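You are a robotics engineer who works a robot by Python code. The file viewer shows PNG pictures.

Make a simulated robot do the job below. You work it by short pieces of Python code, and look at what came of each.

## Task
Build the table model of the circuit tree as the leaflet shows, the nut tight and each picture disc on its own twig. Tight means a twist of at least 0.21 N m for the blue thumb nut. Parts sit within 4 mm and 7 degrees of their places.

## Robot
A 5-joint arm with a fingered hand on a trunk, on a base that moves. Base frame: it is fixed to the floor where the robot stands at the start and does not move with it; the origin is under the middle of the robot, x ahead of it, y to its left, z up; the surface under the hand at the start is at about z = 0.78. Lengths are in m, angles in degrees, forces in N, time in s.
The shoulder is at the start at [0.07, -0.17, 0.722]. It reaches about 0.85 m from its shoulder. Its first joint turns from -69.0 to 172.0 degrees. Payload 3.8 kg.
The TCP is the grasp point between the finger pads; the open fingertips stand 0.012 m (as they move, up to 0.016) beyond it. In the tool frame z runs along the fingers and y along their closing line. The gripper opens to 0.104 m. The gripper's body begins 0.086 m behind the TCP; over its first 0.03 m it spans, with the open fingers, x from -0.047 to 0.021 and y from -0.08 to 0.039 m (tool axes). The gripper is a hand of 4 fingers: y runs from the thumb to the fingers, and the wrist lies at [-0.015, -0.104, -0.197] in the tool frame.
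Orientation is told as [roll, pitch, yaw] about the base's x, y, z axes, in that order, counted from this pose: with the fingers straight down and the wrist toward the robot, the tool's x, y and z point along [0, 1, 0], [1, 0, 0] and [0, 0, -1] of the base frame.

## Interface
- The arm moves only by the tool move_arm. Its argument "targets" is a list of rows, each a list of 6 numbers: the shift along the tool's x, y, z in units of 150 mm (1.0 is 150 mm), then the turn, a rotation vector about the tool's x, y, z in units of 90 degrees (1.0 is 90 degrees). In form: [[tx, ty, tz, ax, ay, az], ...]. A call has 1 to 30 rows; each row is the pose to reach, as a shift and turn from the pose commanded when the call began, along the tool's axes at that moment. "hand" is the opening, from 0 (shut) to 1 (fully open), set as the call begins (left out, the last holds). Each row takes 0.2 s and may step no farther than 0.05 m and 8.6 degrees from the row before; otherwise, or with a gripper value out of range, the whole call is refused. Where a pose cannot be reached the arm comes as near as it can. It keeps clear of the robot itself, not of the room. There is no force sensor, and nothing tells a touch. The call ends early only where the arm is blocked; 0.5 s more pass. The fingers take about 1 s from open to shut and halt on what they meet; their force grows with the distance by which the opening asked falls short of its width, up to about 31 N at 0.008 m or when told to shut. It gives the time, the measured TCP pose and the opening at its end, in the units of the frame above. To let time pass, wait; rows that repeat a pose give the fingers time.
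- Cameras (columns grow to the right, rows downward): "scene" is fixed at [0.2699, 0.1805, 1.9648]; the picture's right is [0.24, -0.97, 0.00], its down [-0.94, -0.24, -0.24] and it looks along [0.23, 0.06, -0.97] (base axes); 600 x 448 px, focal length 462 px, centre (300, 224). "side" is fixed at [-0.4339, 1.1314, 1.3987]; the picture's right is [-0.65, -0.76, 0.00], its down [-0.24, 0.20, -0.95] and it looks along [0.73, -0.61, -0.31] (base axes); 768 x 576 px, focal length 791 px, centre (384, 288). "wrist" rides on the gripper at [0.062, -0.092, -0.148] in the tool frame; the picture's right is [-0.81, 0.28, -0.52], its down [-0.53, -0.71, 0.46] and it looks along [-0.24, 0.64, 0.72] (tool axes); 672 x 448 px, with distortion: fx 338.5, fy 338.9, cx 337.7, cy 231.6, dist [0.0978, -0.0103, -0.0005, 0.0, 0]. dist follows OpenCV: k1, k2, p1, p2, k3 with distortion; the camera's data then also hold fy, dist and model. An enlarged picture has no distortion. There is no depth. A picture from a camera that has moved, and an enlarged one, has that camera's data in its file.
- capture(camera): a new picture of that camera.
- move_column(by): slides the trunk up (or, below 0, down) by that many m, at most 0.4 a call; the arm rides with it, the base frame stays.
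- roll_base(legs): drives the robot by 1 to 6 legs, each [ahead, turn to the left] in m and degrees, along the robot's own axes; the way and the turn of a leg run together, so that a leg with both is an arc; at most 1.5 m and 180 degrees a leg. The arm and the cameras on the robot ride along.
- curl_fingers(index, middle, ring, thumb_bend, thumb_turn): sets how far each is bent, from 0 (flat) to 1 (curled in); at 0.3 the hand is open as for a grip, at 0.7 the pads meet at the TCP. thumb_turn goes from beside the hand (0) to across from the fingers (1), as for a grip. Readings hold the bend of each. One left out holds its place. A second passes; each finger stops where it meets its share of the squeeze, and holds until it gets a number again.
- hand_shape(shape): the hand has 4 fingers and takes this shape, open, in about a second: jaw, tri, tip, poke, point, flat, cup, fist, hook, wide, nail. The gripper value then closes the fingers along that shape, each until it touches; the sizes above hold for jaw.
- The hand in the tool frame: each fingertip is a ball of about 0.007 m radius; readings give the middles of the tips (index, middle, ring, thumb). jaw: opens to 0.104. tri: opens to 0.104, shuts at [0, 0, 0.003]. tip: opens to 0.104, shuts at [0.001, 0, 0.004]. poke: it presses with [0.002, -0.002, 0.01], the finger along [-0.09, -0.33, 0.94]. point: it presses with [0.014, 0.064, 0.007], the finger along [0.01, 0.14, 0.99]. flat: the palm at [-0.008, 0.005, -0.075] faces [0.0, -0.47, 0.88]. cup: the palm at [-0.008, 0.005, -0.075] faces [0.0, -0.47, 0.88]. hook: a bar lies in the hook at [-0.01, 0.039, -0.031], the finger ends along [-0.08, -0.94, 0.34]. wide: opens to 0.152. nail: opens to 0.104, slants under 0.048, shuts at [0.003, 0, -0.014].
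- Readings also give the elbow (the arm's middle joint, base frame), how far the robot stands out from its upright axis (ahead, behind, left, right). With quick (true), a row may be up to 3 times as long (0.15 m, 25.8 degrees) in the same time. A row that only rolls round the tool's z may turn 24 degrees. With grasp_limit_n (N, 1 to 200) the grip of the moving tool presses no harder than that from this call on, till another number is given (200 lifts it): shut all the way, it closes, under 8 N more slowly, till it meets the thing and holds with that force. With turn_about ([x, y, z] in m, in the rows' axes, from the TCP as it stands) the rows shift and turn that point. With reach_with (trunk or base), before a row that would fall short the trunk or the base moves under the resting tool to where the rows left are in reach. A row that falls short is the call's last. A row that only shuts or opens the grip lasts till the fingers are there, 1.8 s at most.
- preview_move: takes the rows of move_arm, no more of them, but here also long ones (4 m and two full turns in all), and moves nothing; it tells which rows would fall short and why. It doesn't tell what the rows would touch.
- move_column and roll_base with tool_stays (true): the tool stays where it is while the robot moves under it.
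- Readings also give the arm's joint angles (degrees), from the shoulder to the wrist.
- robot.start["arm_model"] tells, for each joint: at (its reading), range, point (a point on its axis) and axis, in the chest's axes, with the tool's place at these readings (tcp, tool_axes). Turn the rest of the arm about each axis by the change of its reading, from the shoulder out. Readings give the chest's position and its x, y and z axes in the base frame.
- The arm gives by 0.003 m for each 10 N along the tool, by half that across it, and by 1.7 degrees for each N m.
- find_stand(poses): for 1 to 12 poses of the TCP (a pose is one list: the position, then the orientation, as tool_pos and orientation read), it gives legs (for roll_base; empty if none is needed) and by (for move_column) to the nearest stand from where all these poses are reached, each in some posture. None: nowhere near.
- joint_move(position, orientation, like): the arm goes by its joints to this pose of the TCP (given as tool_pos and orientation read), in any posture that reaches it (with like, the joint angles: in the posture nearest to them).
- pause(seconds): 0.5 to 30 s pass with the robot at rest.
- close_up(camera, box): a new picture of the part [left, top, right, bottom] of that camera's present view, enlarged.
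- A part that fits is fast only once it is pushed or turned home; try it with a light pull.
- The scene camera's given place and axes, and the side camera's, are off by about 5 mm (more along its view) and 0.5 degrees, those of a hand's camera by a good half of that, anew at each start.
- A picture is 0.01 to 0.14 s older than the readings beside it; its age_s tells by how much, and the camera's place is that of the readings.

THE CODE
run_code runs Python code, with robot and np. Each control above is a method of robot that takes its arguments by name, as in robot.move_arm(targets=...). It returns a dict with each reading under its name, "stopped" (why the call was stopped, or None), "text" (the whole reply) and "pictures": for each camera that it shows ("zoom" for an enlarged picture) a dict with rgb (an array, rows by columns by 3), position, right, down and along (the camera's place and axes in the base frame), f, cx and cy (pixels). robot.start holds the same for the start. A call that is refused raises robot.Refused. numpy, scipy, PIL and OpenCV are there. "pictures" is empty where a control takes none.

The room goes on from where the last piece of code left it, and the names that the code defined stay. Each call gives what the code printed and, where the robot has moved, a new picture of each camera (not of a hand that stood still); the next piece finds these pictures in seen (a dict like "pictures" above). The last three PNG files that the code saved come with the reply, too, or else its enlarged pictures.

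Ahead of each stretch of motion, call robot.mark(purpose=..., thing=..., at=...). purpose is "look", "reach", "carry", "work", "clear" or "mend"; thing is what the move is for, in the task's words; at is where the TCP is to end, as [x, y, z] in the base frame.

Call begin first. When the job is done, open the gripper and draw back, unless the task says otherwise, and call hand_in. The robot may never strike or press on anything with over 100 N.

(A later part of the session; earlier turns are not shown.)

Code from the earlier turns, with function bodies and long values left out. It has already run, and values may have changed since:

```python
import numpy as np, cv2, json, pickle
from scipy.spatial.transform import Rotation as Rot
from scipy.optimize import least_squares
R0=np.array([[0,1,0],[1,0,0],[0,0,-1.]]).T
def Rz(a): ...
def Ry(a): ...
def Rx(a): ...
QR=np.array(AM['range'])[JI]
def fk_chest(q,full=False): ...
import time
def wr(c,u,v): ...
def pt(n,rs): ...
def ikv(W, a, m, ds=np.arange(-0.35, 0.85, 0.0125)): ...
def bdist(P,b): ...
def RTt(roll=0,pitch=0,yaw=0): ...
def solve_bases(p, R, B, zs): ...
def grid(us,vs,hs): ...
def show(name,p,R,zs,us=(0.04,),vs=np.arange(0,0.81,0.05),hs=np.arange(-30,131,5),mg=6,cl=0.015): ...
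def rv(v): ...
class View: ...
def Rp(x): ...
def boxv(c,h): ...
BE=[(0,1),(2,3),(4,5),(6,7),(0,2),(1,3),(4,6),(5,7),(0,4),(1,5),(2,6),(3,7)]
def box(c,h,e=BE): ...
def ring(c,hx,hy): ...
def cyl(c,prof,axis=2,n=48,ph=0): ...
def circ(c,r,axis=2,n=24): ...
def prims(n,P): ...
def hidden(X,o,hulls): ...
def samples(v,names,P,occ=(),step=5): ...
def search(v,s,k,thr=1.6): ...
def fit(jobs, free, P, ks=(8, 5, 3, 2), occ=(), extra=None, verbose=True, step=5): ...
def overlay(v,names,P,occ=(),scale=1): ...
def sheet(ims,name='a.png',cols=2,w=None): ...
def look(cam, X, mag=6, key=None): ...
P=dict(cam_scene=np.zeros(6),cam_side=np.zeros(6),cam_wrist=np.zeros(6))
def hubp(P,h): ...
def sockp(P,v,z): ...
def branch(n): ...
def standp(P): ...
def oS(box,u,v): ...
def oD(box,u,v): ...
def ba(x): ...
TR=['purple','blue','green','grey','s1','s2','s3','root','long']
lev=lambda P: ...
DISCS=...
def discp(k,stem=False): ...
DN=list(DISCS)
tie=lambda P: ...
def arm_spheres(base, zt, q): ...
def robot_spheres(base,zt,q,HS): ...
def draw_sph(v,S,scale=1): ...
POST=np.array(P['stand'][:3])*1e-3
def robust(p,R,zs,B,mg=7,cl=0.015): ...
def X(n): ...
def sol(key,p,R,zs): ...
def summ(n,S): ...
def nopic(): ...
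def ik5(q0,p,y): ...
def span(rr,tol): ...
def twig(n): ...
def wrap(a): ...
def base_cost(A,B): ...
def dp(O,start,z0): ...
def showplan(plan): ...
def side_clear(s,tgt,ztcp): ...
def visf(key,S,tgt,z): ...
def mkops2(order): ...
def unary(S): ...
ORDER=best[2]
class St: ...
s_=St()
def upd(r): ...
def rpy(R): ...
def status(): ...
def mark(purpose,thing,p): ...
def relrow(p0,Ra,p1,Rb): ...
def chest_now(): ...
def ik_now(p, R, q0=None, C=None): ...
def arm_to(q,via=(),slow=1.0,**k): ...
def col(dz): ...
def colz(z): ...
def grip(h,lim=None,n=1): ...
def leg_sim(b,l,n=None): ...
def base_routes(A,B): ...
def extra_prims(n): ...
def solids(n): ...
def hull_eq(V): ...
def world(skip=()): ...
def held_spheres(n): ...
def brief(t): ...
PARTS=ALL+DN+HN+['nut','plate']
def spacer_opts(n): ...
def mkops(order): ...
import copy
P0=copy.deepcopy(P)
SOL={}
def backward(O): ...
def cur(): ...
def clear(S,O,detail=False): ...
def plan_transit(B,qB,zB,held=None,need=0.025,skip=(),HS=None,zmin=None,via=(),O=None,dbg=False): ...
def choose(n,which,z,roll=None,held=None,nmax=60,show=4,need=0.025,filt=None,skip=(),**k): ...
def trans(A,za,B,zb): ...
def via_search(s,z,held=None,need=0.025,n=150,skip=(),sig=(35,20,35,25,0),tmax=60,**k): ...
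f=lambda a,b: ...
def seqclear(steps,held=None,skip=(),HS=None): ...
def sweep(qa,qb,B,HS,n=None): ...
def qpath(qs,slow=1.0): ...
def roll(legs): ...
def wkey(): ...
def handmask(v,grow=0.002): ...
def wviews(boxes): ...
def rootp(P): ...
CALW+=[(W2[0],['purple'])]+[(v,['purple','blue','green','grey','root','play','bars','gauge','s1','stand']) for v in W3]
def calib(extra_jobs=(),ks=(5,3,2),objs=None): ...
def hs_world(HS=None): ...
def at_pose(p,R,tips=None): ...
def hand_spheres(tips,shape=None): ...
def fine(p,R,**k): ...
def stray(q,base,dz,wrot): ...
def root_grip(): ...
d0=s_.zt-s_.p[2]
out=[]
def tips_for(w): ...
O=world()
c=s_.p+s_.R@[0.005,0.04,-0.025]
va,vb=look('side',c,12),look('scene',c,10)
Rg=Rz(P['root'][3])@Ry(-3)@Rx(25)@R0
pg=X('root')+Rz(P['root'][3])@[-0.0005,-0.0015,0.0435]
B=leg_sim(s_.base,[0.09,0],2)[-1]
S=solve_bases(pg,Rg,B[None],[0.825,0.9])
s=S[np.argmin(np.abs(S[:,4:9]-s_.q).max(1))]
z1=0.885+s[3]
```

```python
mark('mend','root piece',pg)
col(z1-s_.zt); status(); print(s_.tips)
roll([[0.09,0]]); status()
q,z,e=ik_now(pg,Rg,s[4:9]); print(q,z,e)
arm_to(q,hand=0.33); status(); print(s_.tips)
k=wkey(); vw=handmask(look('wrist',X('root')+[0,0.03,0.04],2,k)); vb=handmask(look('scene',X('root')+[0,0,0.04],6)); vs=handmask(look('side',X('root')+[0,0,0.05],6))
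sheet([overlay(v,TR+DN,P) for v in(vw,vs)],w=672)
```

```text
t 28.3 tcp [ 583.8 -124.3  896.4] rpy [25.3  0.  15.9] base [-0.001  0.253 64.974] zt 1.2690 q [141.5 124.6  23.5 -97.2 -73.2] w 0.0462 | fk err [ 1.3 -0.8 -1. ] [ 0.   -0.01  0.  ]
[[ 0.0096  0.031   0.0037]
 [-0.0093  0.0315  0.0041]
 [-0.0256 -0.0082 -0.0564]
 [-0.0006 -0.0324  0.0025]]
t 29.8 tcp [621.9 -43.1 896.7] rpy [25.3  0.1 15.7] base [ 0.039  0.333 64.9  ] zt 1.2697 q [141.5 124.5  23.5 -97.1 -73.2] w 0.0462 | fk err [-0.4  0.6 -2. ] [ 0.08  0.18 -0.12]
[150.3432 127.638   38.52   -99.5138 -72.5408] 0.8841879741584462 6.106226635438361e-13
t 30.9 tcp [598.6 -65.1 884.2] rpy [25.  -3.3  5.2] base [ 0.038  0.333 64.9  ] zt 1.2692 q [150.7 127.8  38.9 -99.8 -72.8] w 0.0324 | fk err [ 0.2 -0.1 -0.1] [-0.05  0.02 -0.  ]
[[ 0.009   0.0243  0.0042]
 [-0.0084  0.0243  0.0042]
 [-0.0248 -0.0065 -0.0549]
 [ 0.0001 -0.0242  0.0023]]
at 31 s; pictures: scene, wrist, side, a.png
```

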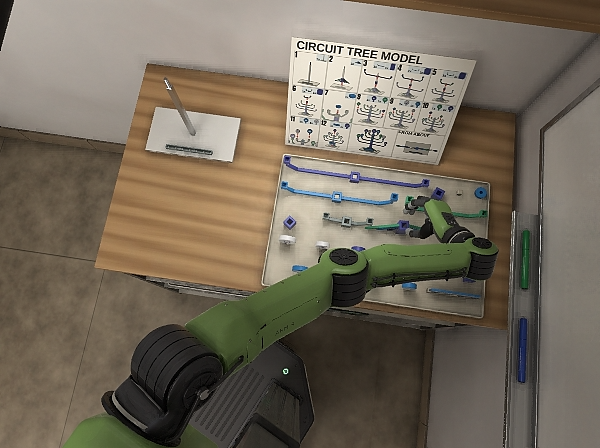

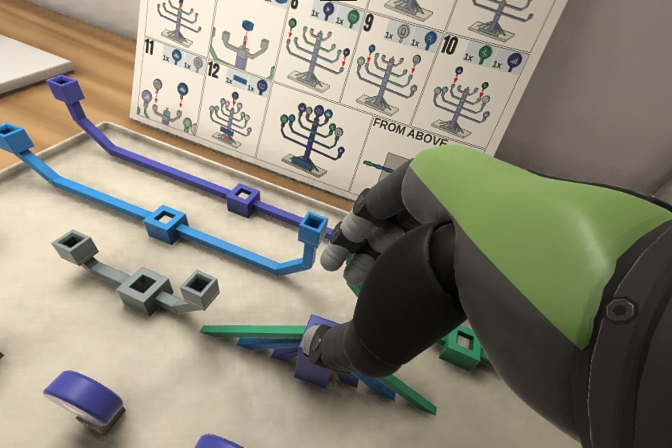

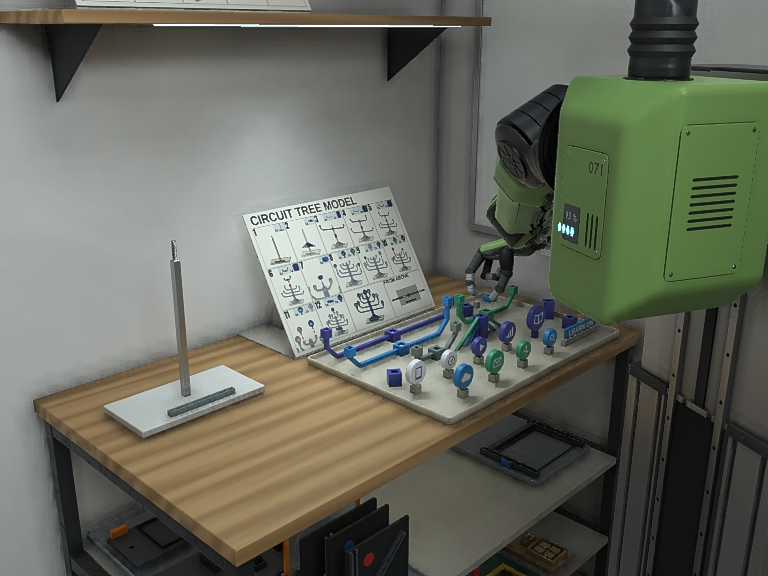

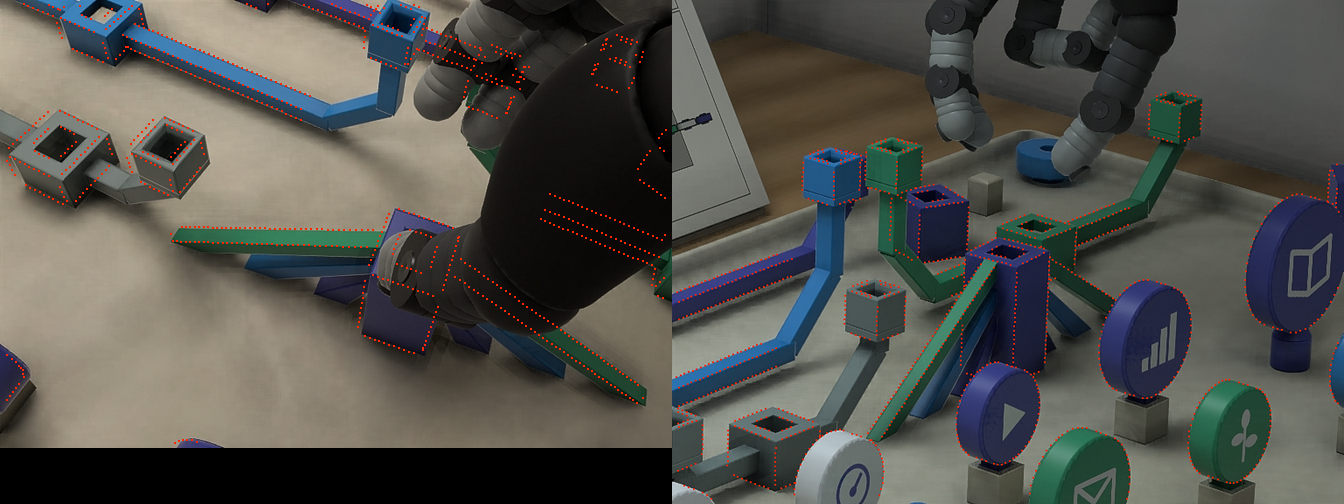

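```python
JS=[.6]*3+[.09]*3
def selfloc(views,names,verbose=False):
    k=views[0].key; fit([(v,names) for v in views],{'j_'+k:JS},P,ks=(6,4,2),occ=PARTS,verbose=verbose); return true_pose(views[0])
def true_pose(v):
    j=P['j_'+v.key]; Rj=rv(np.radians(j[3:])); return v.p+j[:3]*1e-3+Rj@(s_.p-v.p),Rj@s_.R
p,R=selfloc([vw],['root','blue','grey'],True); print(p*1e3,rpy(R),pg*1e3)
colz(0.853); status()
def chk(n,cams=('side',),c=None):
    c=X(n)+[0,0,0.03] if c is None else c; Q=copy.deepcopy(P); vs=[handmask(look(k,c,6)) for k in cams]
    fit([(v,[n]) for v in vs],{n:[2,2,0,3,0,0]},Q,ks=(6,4,2),occ=PARTS,verbose=False); print(n,'shift',np.round(Q[n]-P[n],2)); return vs
vs=chk('root',('side','scene')); print(s_.tips)
sheet([overlay(v,['root'],P) for v in vs],w=600)
```

```text
samples 655 inliers 497 rms 0.48
   j_w5 [-0.75  0.48  0.9   0.11 -0.    0.07] sd [0.3  0.29 0.31 0.06 0.06 0.04]
[597.8362 -64.2404 885.1311] [25.1057 -3.3113  5.2633] [599.9008 -65.4281 827.3   ]
t 31.9 tcp [599.5 -65.2 854.3] rpy [25.  -3.3  5.3] base [ 0.037  0.332 64.9  ] zt 1.2388 q [150.6 127.7  38.8 -99.7 -72.7] w 0.033 | fk err [ 1.1  1.9 -0.4] [0.02 0.02 0.11]
root shift [ 0.04  0.06  0.   -0.06  0.    0.  ]
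[[ 0.009   0.0243  0.0042]
 [-0.0084  0.0243  0.0042]
 [-0.0248 -0.0065 -0.0549]
 [-0.0008 -0.0249  0.0027]]
at 32 s; pictures: scene, wrist, side, a.png
```

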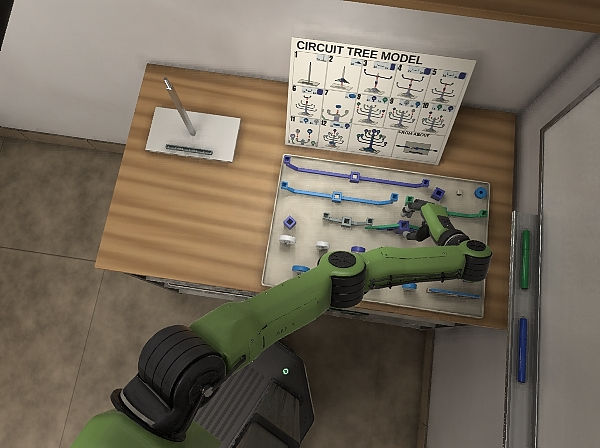

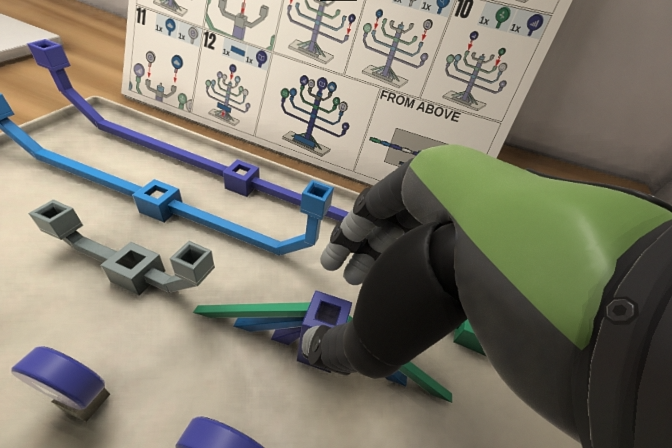

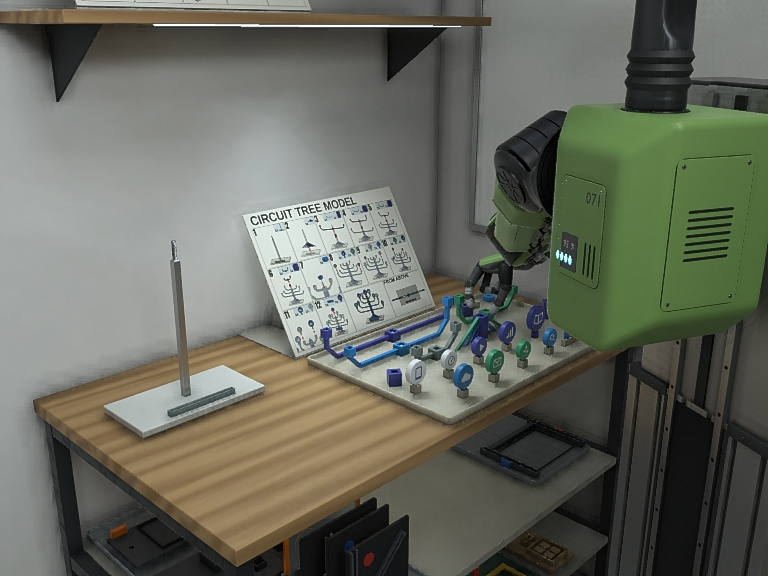

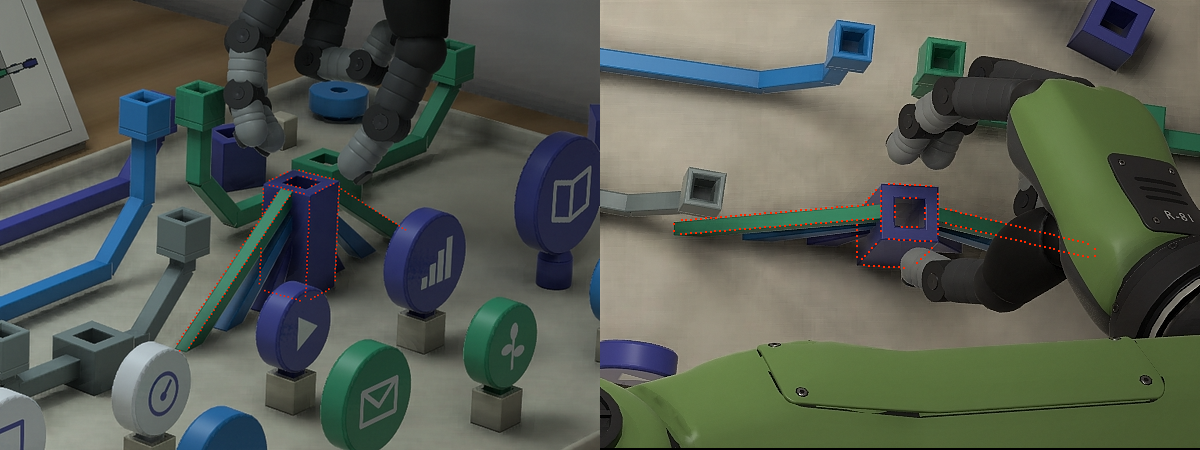

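```python
k=wkey(); vw=handmask(look('wrist',X('root')+[0,0.03,0.04],2,k)); p,R=selfloc([vw],['root','blue','grey']); print(p*1e3,rpy(R))
col(pg[2]-p[2]); status()
vs=chk('root',('side','scene'))
k=wkey(); vw=handmask(look('wrist',X('root')+[0,0.02,0.04],2,k)); p,R=selfloc([vw],['root','blue','grey']); print(p*1e3,rpy(R))
sheet([overlay(v,['root','green'],P) for v in (vw,vs[1])],w=600)
```

```text
[599.2638 -65.6603 855.4992] [25.0251 -3.3617  5.3244]
t 32.9 tcp [599.1 -64.9 826.1] rpy [25.  -3.3  5.3] base [ 0.037  0.333 64.9  ] zt 1.2103 q [150.7 127.7  38.8 -99.8 -72.8] w 0.033 | fk err [ 1.2 -0.5  0.2] [-0.08  0.09 -0.02]
root shift [0.07 0.27 0.   0.01 0.   0.  ]
[598.2937 -65.0516 825.9616] [25.0277 -3.2824  5.2911]
at 33 s; pictures: scene, wrist, side, a.png
```

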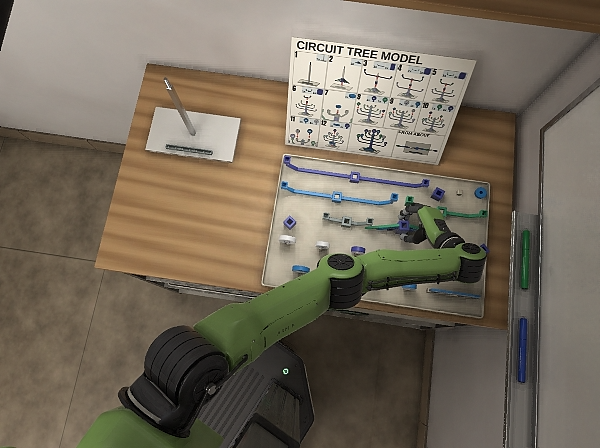

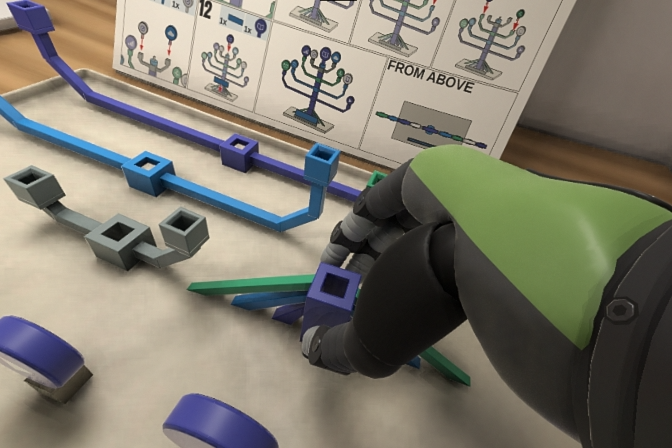

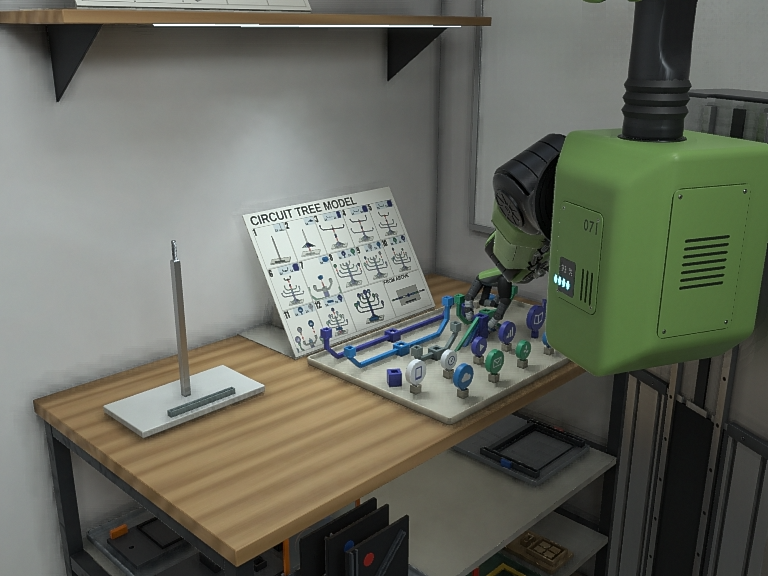

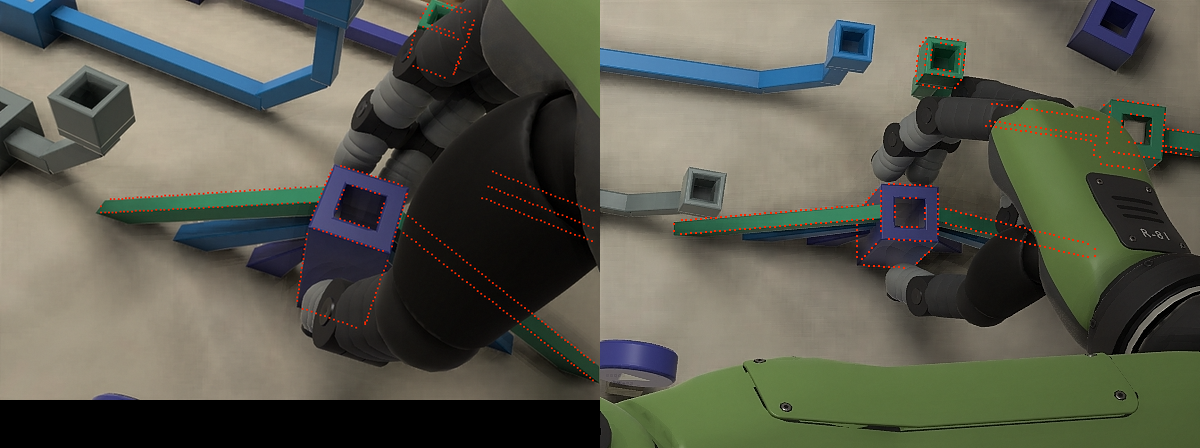

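```python
mark('reach','root piece',s_.p)
grip(0,12); status(); print(s_.tips)
def inhand(n,cams=('wrist','side','scene'),c=None,static=(),free=[2,2,2,3,3,3],mags=dict(wrist=3,side=6,scene=6),ks=(8,5,3,2),show=True):
    c=X(n)+[0,0,0.02] if c is None else c; k=wkey()
    vs=[handmask(look(m,c,mags[m],k if m=='wrist' else None)) for m in cams]
    fr={n:free}; 
    if 'wrist' in cams: fr['j_'+k]=JS
    fit([(v,[n]+list(static)) for v in vs],fr,P,ks=ks,occ=PARTS,verbose=[n,'j_'+k])
    if show: sheet([overlay(v,[n]+list(static),P) for v in vs],w=480,cols=3)
    return vs
vs=inhand('root',static=['blue','grey','green'])
```

```text
t 35.1 tcp [599.7 -65.9 825.4] rpy [25.  -3.4  5.3] base [ 0.037  0.333 64.9  ] zt 1.2105 q [150.6 127.7  38.6 -99.6 -72.8] w 0.0175 | fk err [ 1.4 -1.2 -0.4] [ 0.01 -0.05 -0.02]
[[ 0.0092  0.0162  0.0042]
 [-0.0083  0.0177  0.0028]
 [-0.0256 -0.0051 -0.0646]
 [ 0.0002 -0.017   0.003 ]]
samples 1827 inliers 1084 rms 0.45
   root [598.74 -63.59 784.01   5.92   0.19  -0.3 ] sd [0.17 0.21 0.19 0.14 0.18 0.16]
   j_w8 [-0.06  0.29  0.02  0.05 -0.01 -0.01] sd [0.36 0.32 0.46 0.08 0.08 0.08]
at 35 s; pictures: scene, wrist, side, a.png
```

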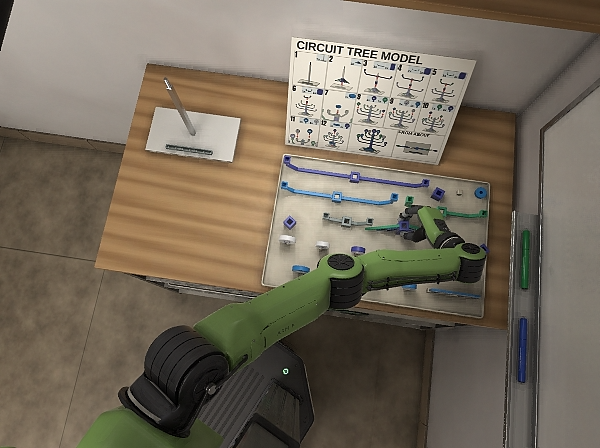

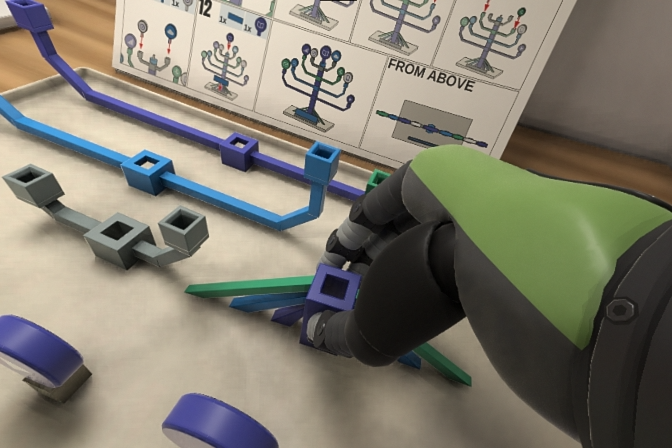

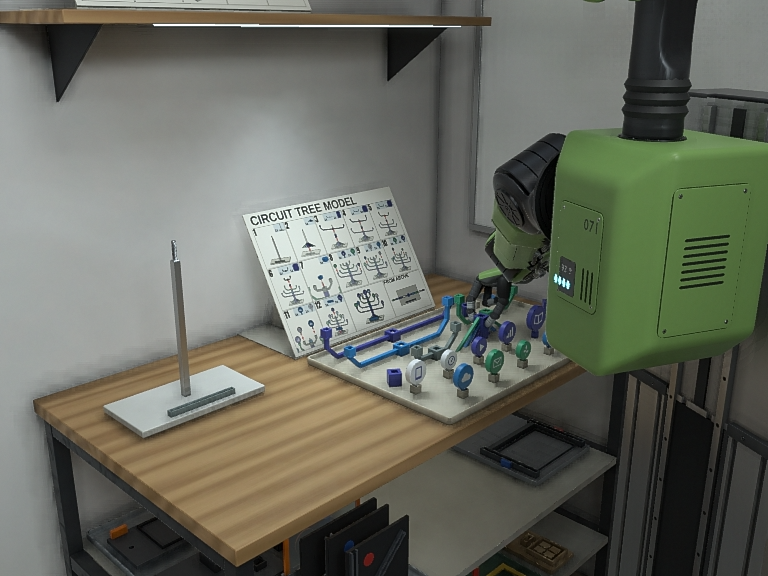

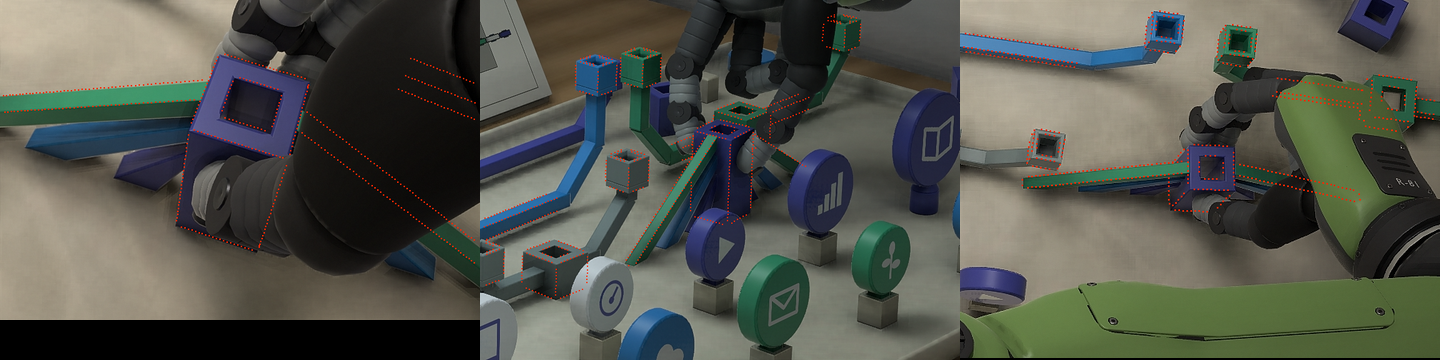

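```python
va=look('scene',X('green')+[0,0,0.03],5); vb=look('side',X('green')+[0,0,0.04],7)
sheet([overlay(va,['green','s2','root'],P),overlay(vb,['green','s2'],P)],w=700)
```

```text
at 35 s; pictures: a.png
```

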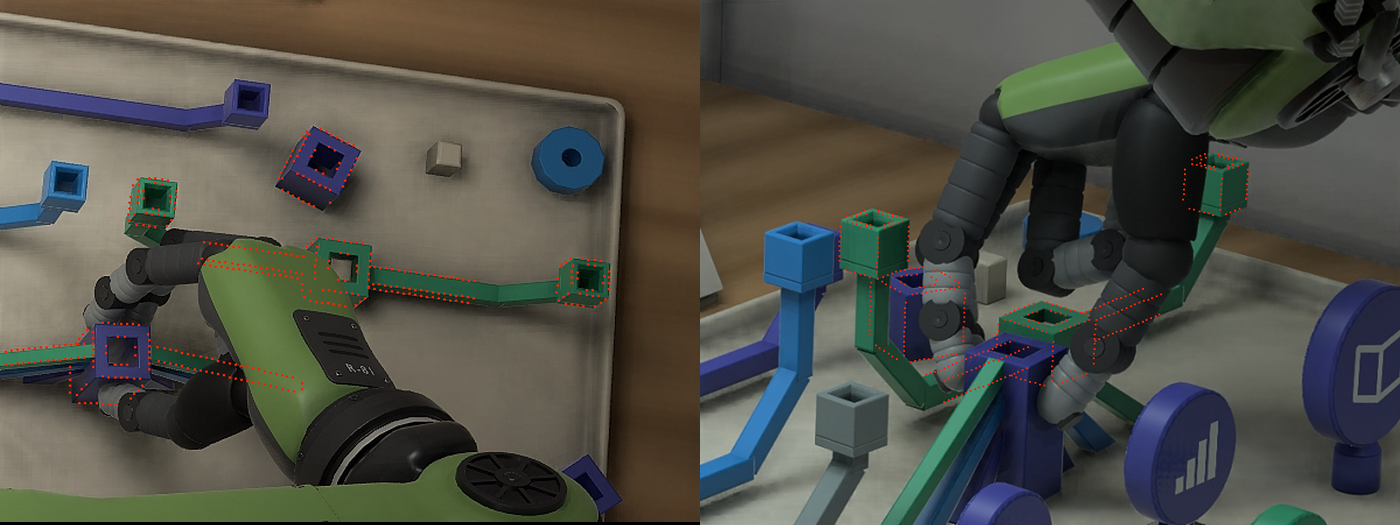

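```python
def extra_prims(n):
    o=[]
    if n in('purple','blue','green','grey'):
        d=P['d_'+n]
        for v,z in(d[:2],d[2:]):
            s=np.sign(v); zk=min(38,z-17); o.append(np.vstack([boxv([0,v-s*(zk-10),10],[4,4,4]),boxv([0,v,zk],[4,4,4])])); o.append(boxv([0,v,(zk+z)/2],[4,4,(z-zk)/2])); o.append(boxv([0,(v-s*(zk-10))/2,10],[4,abs(v-s*(zk-10))/2,4]))
    if n=='root': o.append(np.vstack([boxv([0,0,25],[3.1,12,25]),boxv([0,0,1.5],[3.1,92,1.5])]))
    if n in DISCS: r=P['dd'][DISCS[n][2]]; o.append(boxv([0,0,-r-8],[4,4,8] if n!='book' else [7,7,8]))
    return o
def held_spheres(n):
    pts=[]
    for V in solids(n):
        if len(V)==8: 
            for i,j in BE: m=int(np.linalg.norm(V[i]-V[j])/0.012)+2; pts+=list(np.linspace(V[i],V[j],m))
        else: pts+=list(V[::max(1,len(V)//24)])
    pts=(np.array(pts)-s_.p)@s_.R; _,i=np.unique(np.round(pts/0.005),axis=0,return_index=True)
    return np.column_stack([pts[i],np.full(len(i),0.001)])
HELD={}
def attach(n,pose=None):
    p,R=pose or (s_.p,s_.R); HELD.clear(); HELD.update(n=n,t=R.T@(X(n)-p),R=R.T@Rp(P[n]))
def follow():
    if HELD: R=s_.R@HELD['R']; e=Rot.from_matrix(R).as_euler('xyz',degrees=True); P[HELD['n']]=np.r_[(s_.p+s_.R@HELD['t'])*1e3,e[2],e[1],e[0]]
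def tool_for(x,Rpart=np.eye(3)): R=Rpart@HELD['R'].T; return np.array(x)-R@HELD['t'],R
def ik_pos(p,R,q0=None,w=0.03):
    o,Rc=chest_now(); q0=s_.q if q0 is None else q0
    def f(q):
        a,b=fk_chest(q); return np.r_[o+Rc@a-p,Rot.from_matrix(Rc@b@R.T).as_rotvec()*w]
    s=least_squares(f,np.clip(q0,QR[:,0]+2.1,QR[:,1]-2.1),bounds=(QR[:,0]+2,QR[:,1]-2),xtol=1e-10,ftol=1e-12,gtol=1e-12); return s.x,np.degrees(s.fun[3:]/w)
attach('root',true_pose(vs[0])); follow(); print(HELD)
qa,e=ik_pos(s_.p+[-0.004,-0.020,0.025],s_.R); print(qa,e)
qb,e=ik_pos(s_.p+[0.0,-0.030,0.11],s_.R,qa); print(qb,e)
HS=np.vstack([hand_spheres(s_.tips),held_spheres('root')]); O=world(('root',))
Q=qpath([s_.q,qa,qb],0.15)[0]
for q in Q[:14:2]: print(np.round(arm_spheres(s_.base,s_.zt,q)[0],3),clear(robot_spheres(s_.base,s_.zt,q,HS),O,True))
nopic()
```

```text
{'n': 'root', 't': array([-0.0157, -0.0032,  0.0383]), 'R': array([[-0.0165,  0.904 ,  0.4273],
       [ 0.998 , -0.0115,  0.0629],
       [ 0.0618,  0.4275, -0.9019]])}
[ 147.7221  126.6674   40.5409 -100.9913  -71.1026] [-2.3476  0.9948 -1.0386]
[ 144.0205  121.6406   48.8277 -110.625   -65.2742] [-2.9872  1.0824 -1.4726]
[ 0.598 -0.065  0.826] {'green': (0.0066, 27), 'table': (-0.001, 73)}
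[ 0.597 -0.071  0.833] {'green': (0.0119, 15), 'table': (0.0007, 165)}
[ 0.595 -0.08   0.843] {'table': (0.0093, 165)}
[ 0.594 -0.086  0.855] {}
[ 0.594 -0.091  0.867] {}
[ 0.595 -0.095  0.88 ] {}
[ 0.595 -0.098  0.893] {}
at 35 s; pictures: a.png
```

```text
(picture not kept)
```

```python
mark('carry','root piece',POST+[0,0,0.325])
arm_to(qb,via=[qa],slow=0.5); follow(); status()
vs=inhand('root',cams=('wrist','side','scene')); h0=dict(HELD); attach('root',true_pose(vs[0])); print((HELD['t']-h0['t'])*1e3,np.degrees(Rot.from_matrix(HELD['R']@h0['R'].T).as_rotvec())); follow()
ph,Rh=tool_for(POST+[0,0,0.283]); print(ph,rpy(Rh))
C=choose('root','B',ph[2]+0.015,held='root',need=0.02,show=5)
```

```text
t 36.9 tcp [599.3 -95.2 933.1] rpy [22.  -1.7  4.1] base [ 0.037  0.333 64.9  ] zt 1.2104 q [ 143.8  121.8   48.5 -110.5  -65.3] w 0.0176 | fk err [ 1.4 -0.1 -1.2] [-0.1   0.07  0.04]
samples 925 inliers 446 rms 0.46
   root [597.8  -97.01 891.47   4.17   1.32  -3.42] sd [0.24 0.16 0.14 0.15 0.3  0.15]
   j_w9 [-0.06  0.37 -0.08  0.02  0.01  0.02] sd [0.37 0.29 0.49 0.08 0.08 0.08]
[-1.8593  0.4848 -0.6428] [-0.7277 -0.1153  0.1331]
[0.7839 0.5225 1.1182] [25.4415 -3.0048 -0.2268]
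278.2 r25 y16 [  0.     0.1  125.     0.06] [101 106  31 -75  23] m29 cost 5.3 col +0.000 ba legs [[-0.24, 32.13], [0.0, 27.98]] col -0.022 clear (0.0232, 'blue', 1463) end (0.022, 'stand', 2477)
278.6 r25 y16 [  0.     0.15 130.     0.08] [107 116  36 -77  16] m31 cost 6.7 col +0.005 ab legs [[-0.19, 27.31], [0.0, 37.79]] col +0.000 clear (0.022, 'stand', 10452) end (0.022, 'stand', 111)
278.7 r25 y16 [  0.     0.2  130.     0.09] [111 120  42 -81  10] m27 cost 6.8 col +0.014 ab legs [[-0.14, 19.08], [0.0, 46.03]] col +0.000 clear (0.022, 'stand', 10284) end (0.022, 'stand', 111)
278.8 r25 y16 [ -0.04   0.15 115.     0.07] [103  99  26 -72  19] m24 cost 7.1 col -0.009 ab legs [[-0.2, 4.55], [0.0, 45.55]] col +0.000 clear (0.022, 'stand', 10614) end (0.022, 'stand', 111)
279.3 r25 y16 [  0.     0.15 125.     0.04] [104 110  39 -82  18] m32 cost 5.3 col +0.000 ba legs [[-0.19, 27.31], [0.0, 32.79]] col -0.037 clear (0.0232, 'blue', 1296) end (0.022, 'stand', 2477)
at 37 s; pictures: scene, wrist, side, a.png
```

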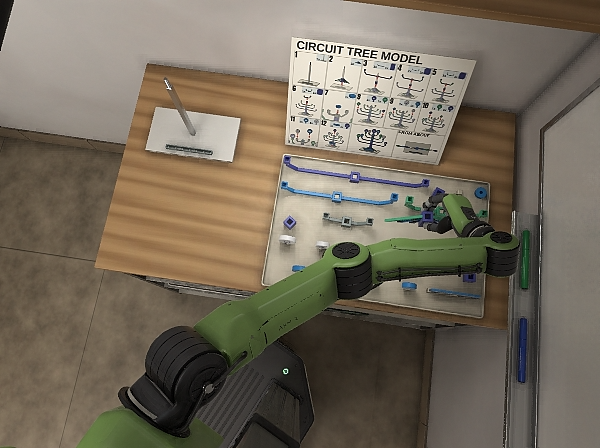

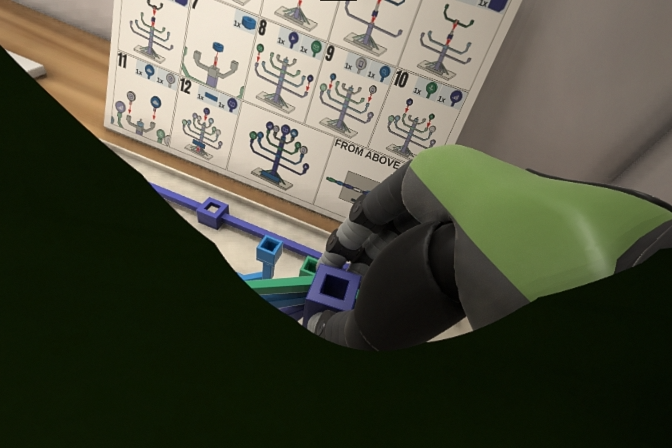

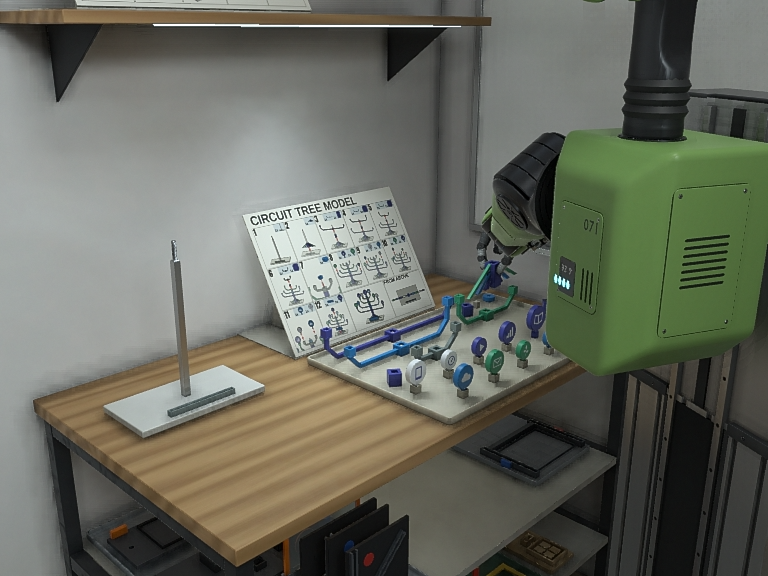

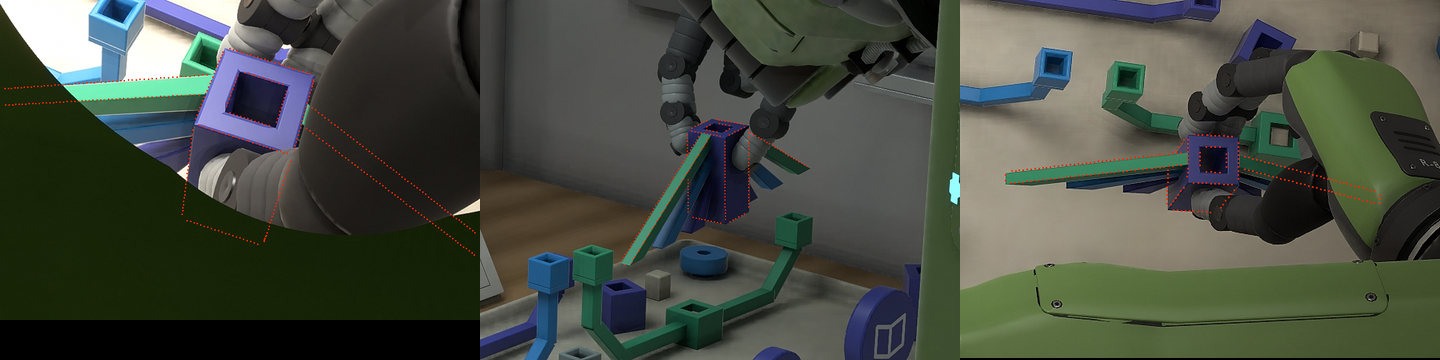

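```python
def camgap(j6,j7):
    p,R,pts=fk_chest([90,0,20,j6,j7],True); c=p+R@[0.064,-0.095,-0.152]; a,b=pts[2],pts[3]; d=b-a; t=np.clip((c-a)@d/(d@d),0,1); return np.linalg.norm(c-a-t*d)
from scipy.interpolate import RegularGridInterpolator as RGI
g6=np.arange(-115,116,5.); g7=np.arange(-175,176,5.); CG=RGI((g6,g7),np.array([[camgap(a,b) for b in g7] for a in g6]),bounds_error=False,fill_value=0)
print([(j,round(float(CG([j])[0]),4)) for j in((-110.5,-65.3),(-103.8,-70),(-99.6,-72.8),(-96,-73),(-113,6.5),(-90,-50),(-100,-30),(-80,-60))])
def unary(S): return np.maximum(0,18-S[:,9])*0.3+np.maximum(0,0.04-S[:,10])*60+np.maximum(0,12-abs(S[:,5]))*0.15+np.maximum(0,S[:,0]-0.02)*20+np.maximum(0,CGMIN-CG(S[:,7:9]))*1000
CGMIN=float(CG([(-95,-70)])[0])
P0['s3']=P['s3'].copy()
for k in list(SOL):
    if k[0]=='s3': del SOL[k]
t=time.time(); OPS=mkops2(ORDER); VAL=backward(OPS); print(time.time()-t)
C=choose('root','B',ph[2]+0.015,held='root',need=0.02,show=5); nopic()
```

```text
[((-110.5, -65.3), 0.0254), ((-103.8, -70), 0.0315), ((-99.6, -72.8), 0.037), ((-96, -73), 0.0421), ((-113, 6.5), 0.0887), ((-90, -50), 0.0608), ((-100, -30), 0.0697), ((-80, -60), 0.0657)]
12.396623373031616
286.4 r25 y16 [  0.     0.1  125.     0.06] [101 106  31 -75  23] m29 cost 5.3 col +0.000 ba legs [[-0.24, 32.13], [0.0, 27.98]] col -0.022 clear (0.0232, 'blue', 1463) end (0.022, 'stand', 2477)
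286.8 r25 y16 [  0.     0.15 130.     0.08] [107 116  36 -77  16] m31 cost 6.7 col +0.005 ab legs [[-0.19, 27.31], [0.0, 37.79]] col +0.000 clear (0.022, 'stand', 10452) end (0.022, 'stand', 111)
286.9 r25 y16 [  0.     0.2  130.     0.09] [111 120  42 -81  10] m27 cost 6.8 col +0.014 ab legs [[-0.14, 19.08], [0.0, 46.03]] col +0.000 clear (0.022, 'stand', 10284) end (0.022, 'stand', 111)
286.9 r25 y16 [ -0.04   0.15 115.     0.07] [103  99  26 -72  19] m24 cost 7.1 col -0.009 ab legs [[-0.2, 4.55], [0.0, 45.55]] col +0.000 clear (0.022, 'stand', 10614) end (0.022, 'stand', 111)
287.4 r25 y16 [  0.     0.15 125.     0.04] [104 110  39 -82  18] m32 cost 5.3 col +0.000 ba legs [[-0.19, 27.31], [0.0, 32.79]] col -0.037 clear (0.0232, 'blue', 1296) end (0.022, 'stand', 2477)
at 37 s; pictures: a.png
```

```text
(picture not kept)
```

```python
def pathclear(q,via=(),skip=()):
    HS=hand_spheres(s_.tips); n=HELD.get('n')
    if n: HS=np.vstack([HS,held_spheres(n)])
    O=world(tuple(skip)+((n,) if n else ())); Q=qpath([s_.q,*via,q],0.5)[0]
    return clear(np.vstack([robot_spheres(s_.base,s_.zt,x,HS) for x in Q]),O)
def transit(c,p,R,z,hand=None,need=0.012,last=True):
    _,r,y,s,t=c; k={} if hand is None else dict(hand=hand)
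    if abs(t['z1']-s_.zt)>0.006: col(t['z1']-s_.zt); follow()
    if t['order']=='ba':
        if t['legs']: roll(t['legs']); follow()
        q,zq,e=ik_now(p,R,s[4:9]); assert e<0.3,(q,e)
        cl=pathclear(q,t['via']); print('arm path',cl,np.round(q,1),round(zq,3)); assert cl[0]>need
        arm_to(q,via=t['via'],**k); follow()
    else:
        C=chest_now(); e_=t['end']; Rc=Rz(e_[2]); q,zq,e=ik_now(p,R,s[4:9],C=(np.array([e_[0],e_[1],s_.zt]),Rc)); assert e<0.3,(q,e)
        cl=pathclear(q,t['via']); print('arm path',cl,np.round(q,1),round(zq,3)); assert cl[0]>need
        arm_to(q,via=t['via'],**k); follow(); roll(t['legs']); follow()
    if last and abs(z-s_.p[2])>0.004: colz(z); follow()
    status()
transit(C[0],ph,Rh,ph[2]+0.005,last=False)
P['root']; vs=inhand('root',cams=('wrist','side'),static=['stand'],mags=dict(wrist=2.2,side=5),c=X('root')+[0,0,0.0],show=False)
sheet([overlay(v,['root','stand'],P) for v in vs],w=700)
```

```text
arm path (0.0316, 'shelf', 3052) [100.  106.1  35.2 -76.8  23. ] 1.182
t 42.8 tcp [ 784.   523.5 1183.5] rpy [25.3 -3.1 -0.3] base [ -0.      0.101 125.061] zt 1.2102 q [ 99.7 106.   35.3 -76.8  23.2] w 0.0175 | fk err [ 0.9  0.2 -0.5] [-0.06  0.01  0.02]
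samples 890 inliers 600 rms 0.35
   root [ 783.32  523.9  1141.36   -0.4    -0.36   -0.24] sd [0.26 0.15 0.1  0.13 0.22 0.09]
   j_w10 [ 0.51 -0.35  0.24 -0.02 -0.08  0.02] sd [0.36 0.27 0.34 0.04 0.04 0.07]
at 43 s; pictures: scene, wrist, side, a.png
```

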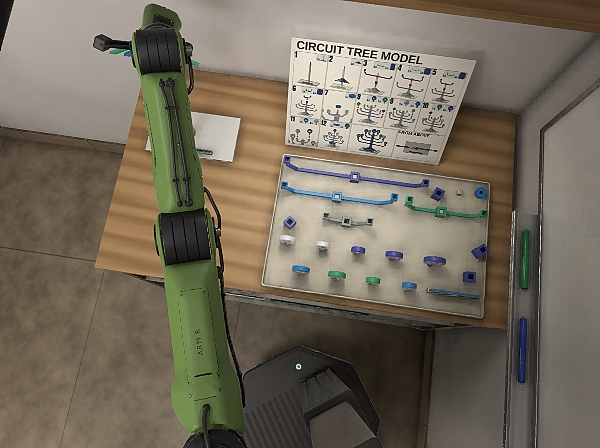

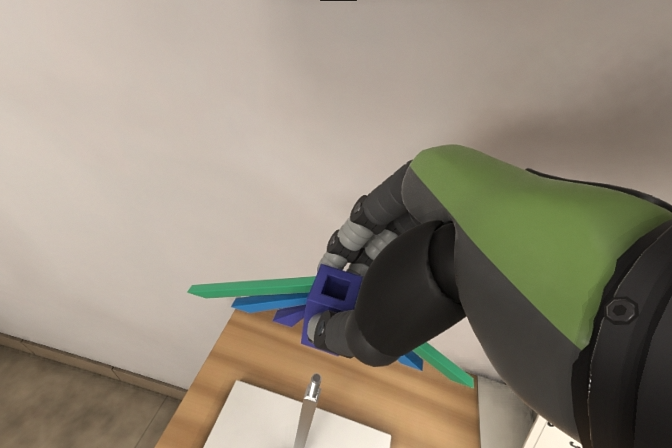

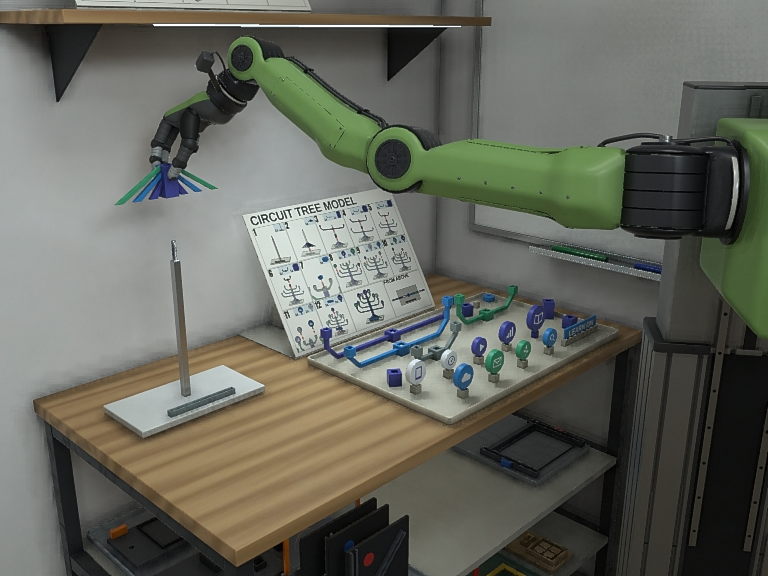

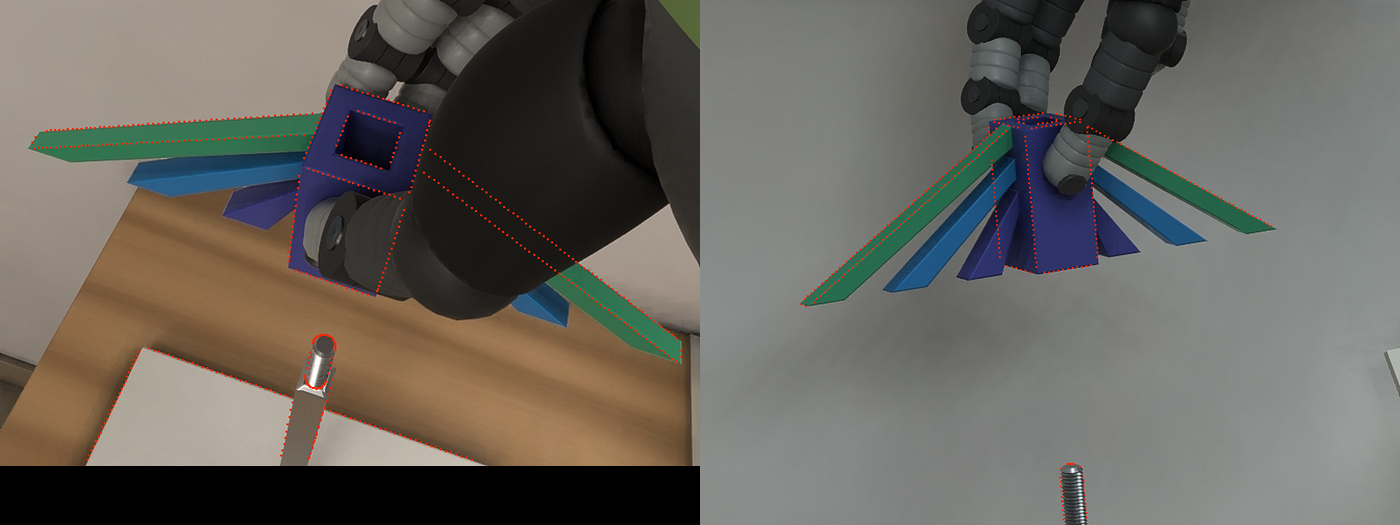

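```python
CALW+=[(vs[0],['stand'])]
attach('root',true_pose(vs[0])); 
col((POST[2]+0.283)-X('root')[2]); follow(); status()
def measure(n,tgt,static,wm=3,sm=6,extra_side=(),free=[2,2,2,2,2,2],ks=(7,4,3,2),cams=('wrist','side'),verbose=True,wide=True):
    k=wkey(); vs=[handmask(look(m,tgt,dict(wrist=wm,side=sm,scene=6)[m],k if m=='wrist' else None)) for m in cams]
    if wide and 'wrist' in cams: vs.append(handmask(View('wrist',robot.close_up(camera='wrist',box=[120,168,540,448])['pictures']['zoom'],k)))
    for x in extra_side: vs.append(handmask(look('side',x,6)))
    fr={n:free,'j_'+k:JS}
    fit([(v,[n]+list(static)) for v in vs],fr,P,ks=ks,occ=PARTS,verbose=[n,'j_'+k] if verbose else False)
    if n==HELD.get('n'): attach(n,true_pose(vs[0]))
    return vs
vs=measure('root',X('root')+[0,0,0.01],['stand'])
print('offset',P['root'][:2]-P['stand'][:2])
sheet([overlay(v,['root','stand'],P) for v in vs[:2]],w=700)
```

```text
t 44.1 tcp [ 783.4  523.3 1119.1] rpy [25.4 -3.2 -0.3] base [  0.      0.102 125.057] zt 1.1452 q [ 99.8 106.   35.5 -76.8  23.1] w 0.0175 | fk err [-0.7 -0.6 -0.9] [-0.04  0.08 -0.01]
samples 1537 inliers 984 rms 0.39
   root [ 783.22  523.73 1077.08   -0.28   -0.36   -0.21] sd [0.2  0.12 0.09 0.12 0.16 0.08]
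   j_w11 [-0.27 -1.2  -0.1  -0.02 -0.08 -0.02] sd [0.34 0.27 0.34 0.05 0.03 0.06]
offset [0.2031 1.2685]
at 44 s; pictures: scene, wrist, side, a.png
```

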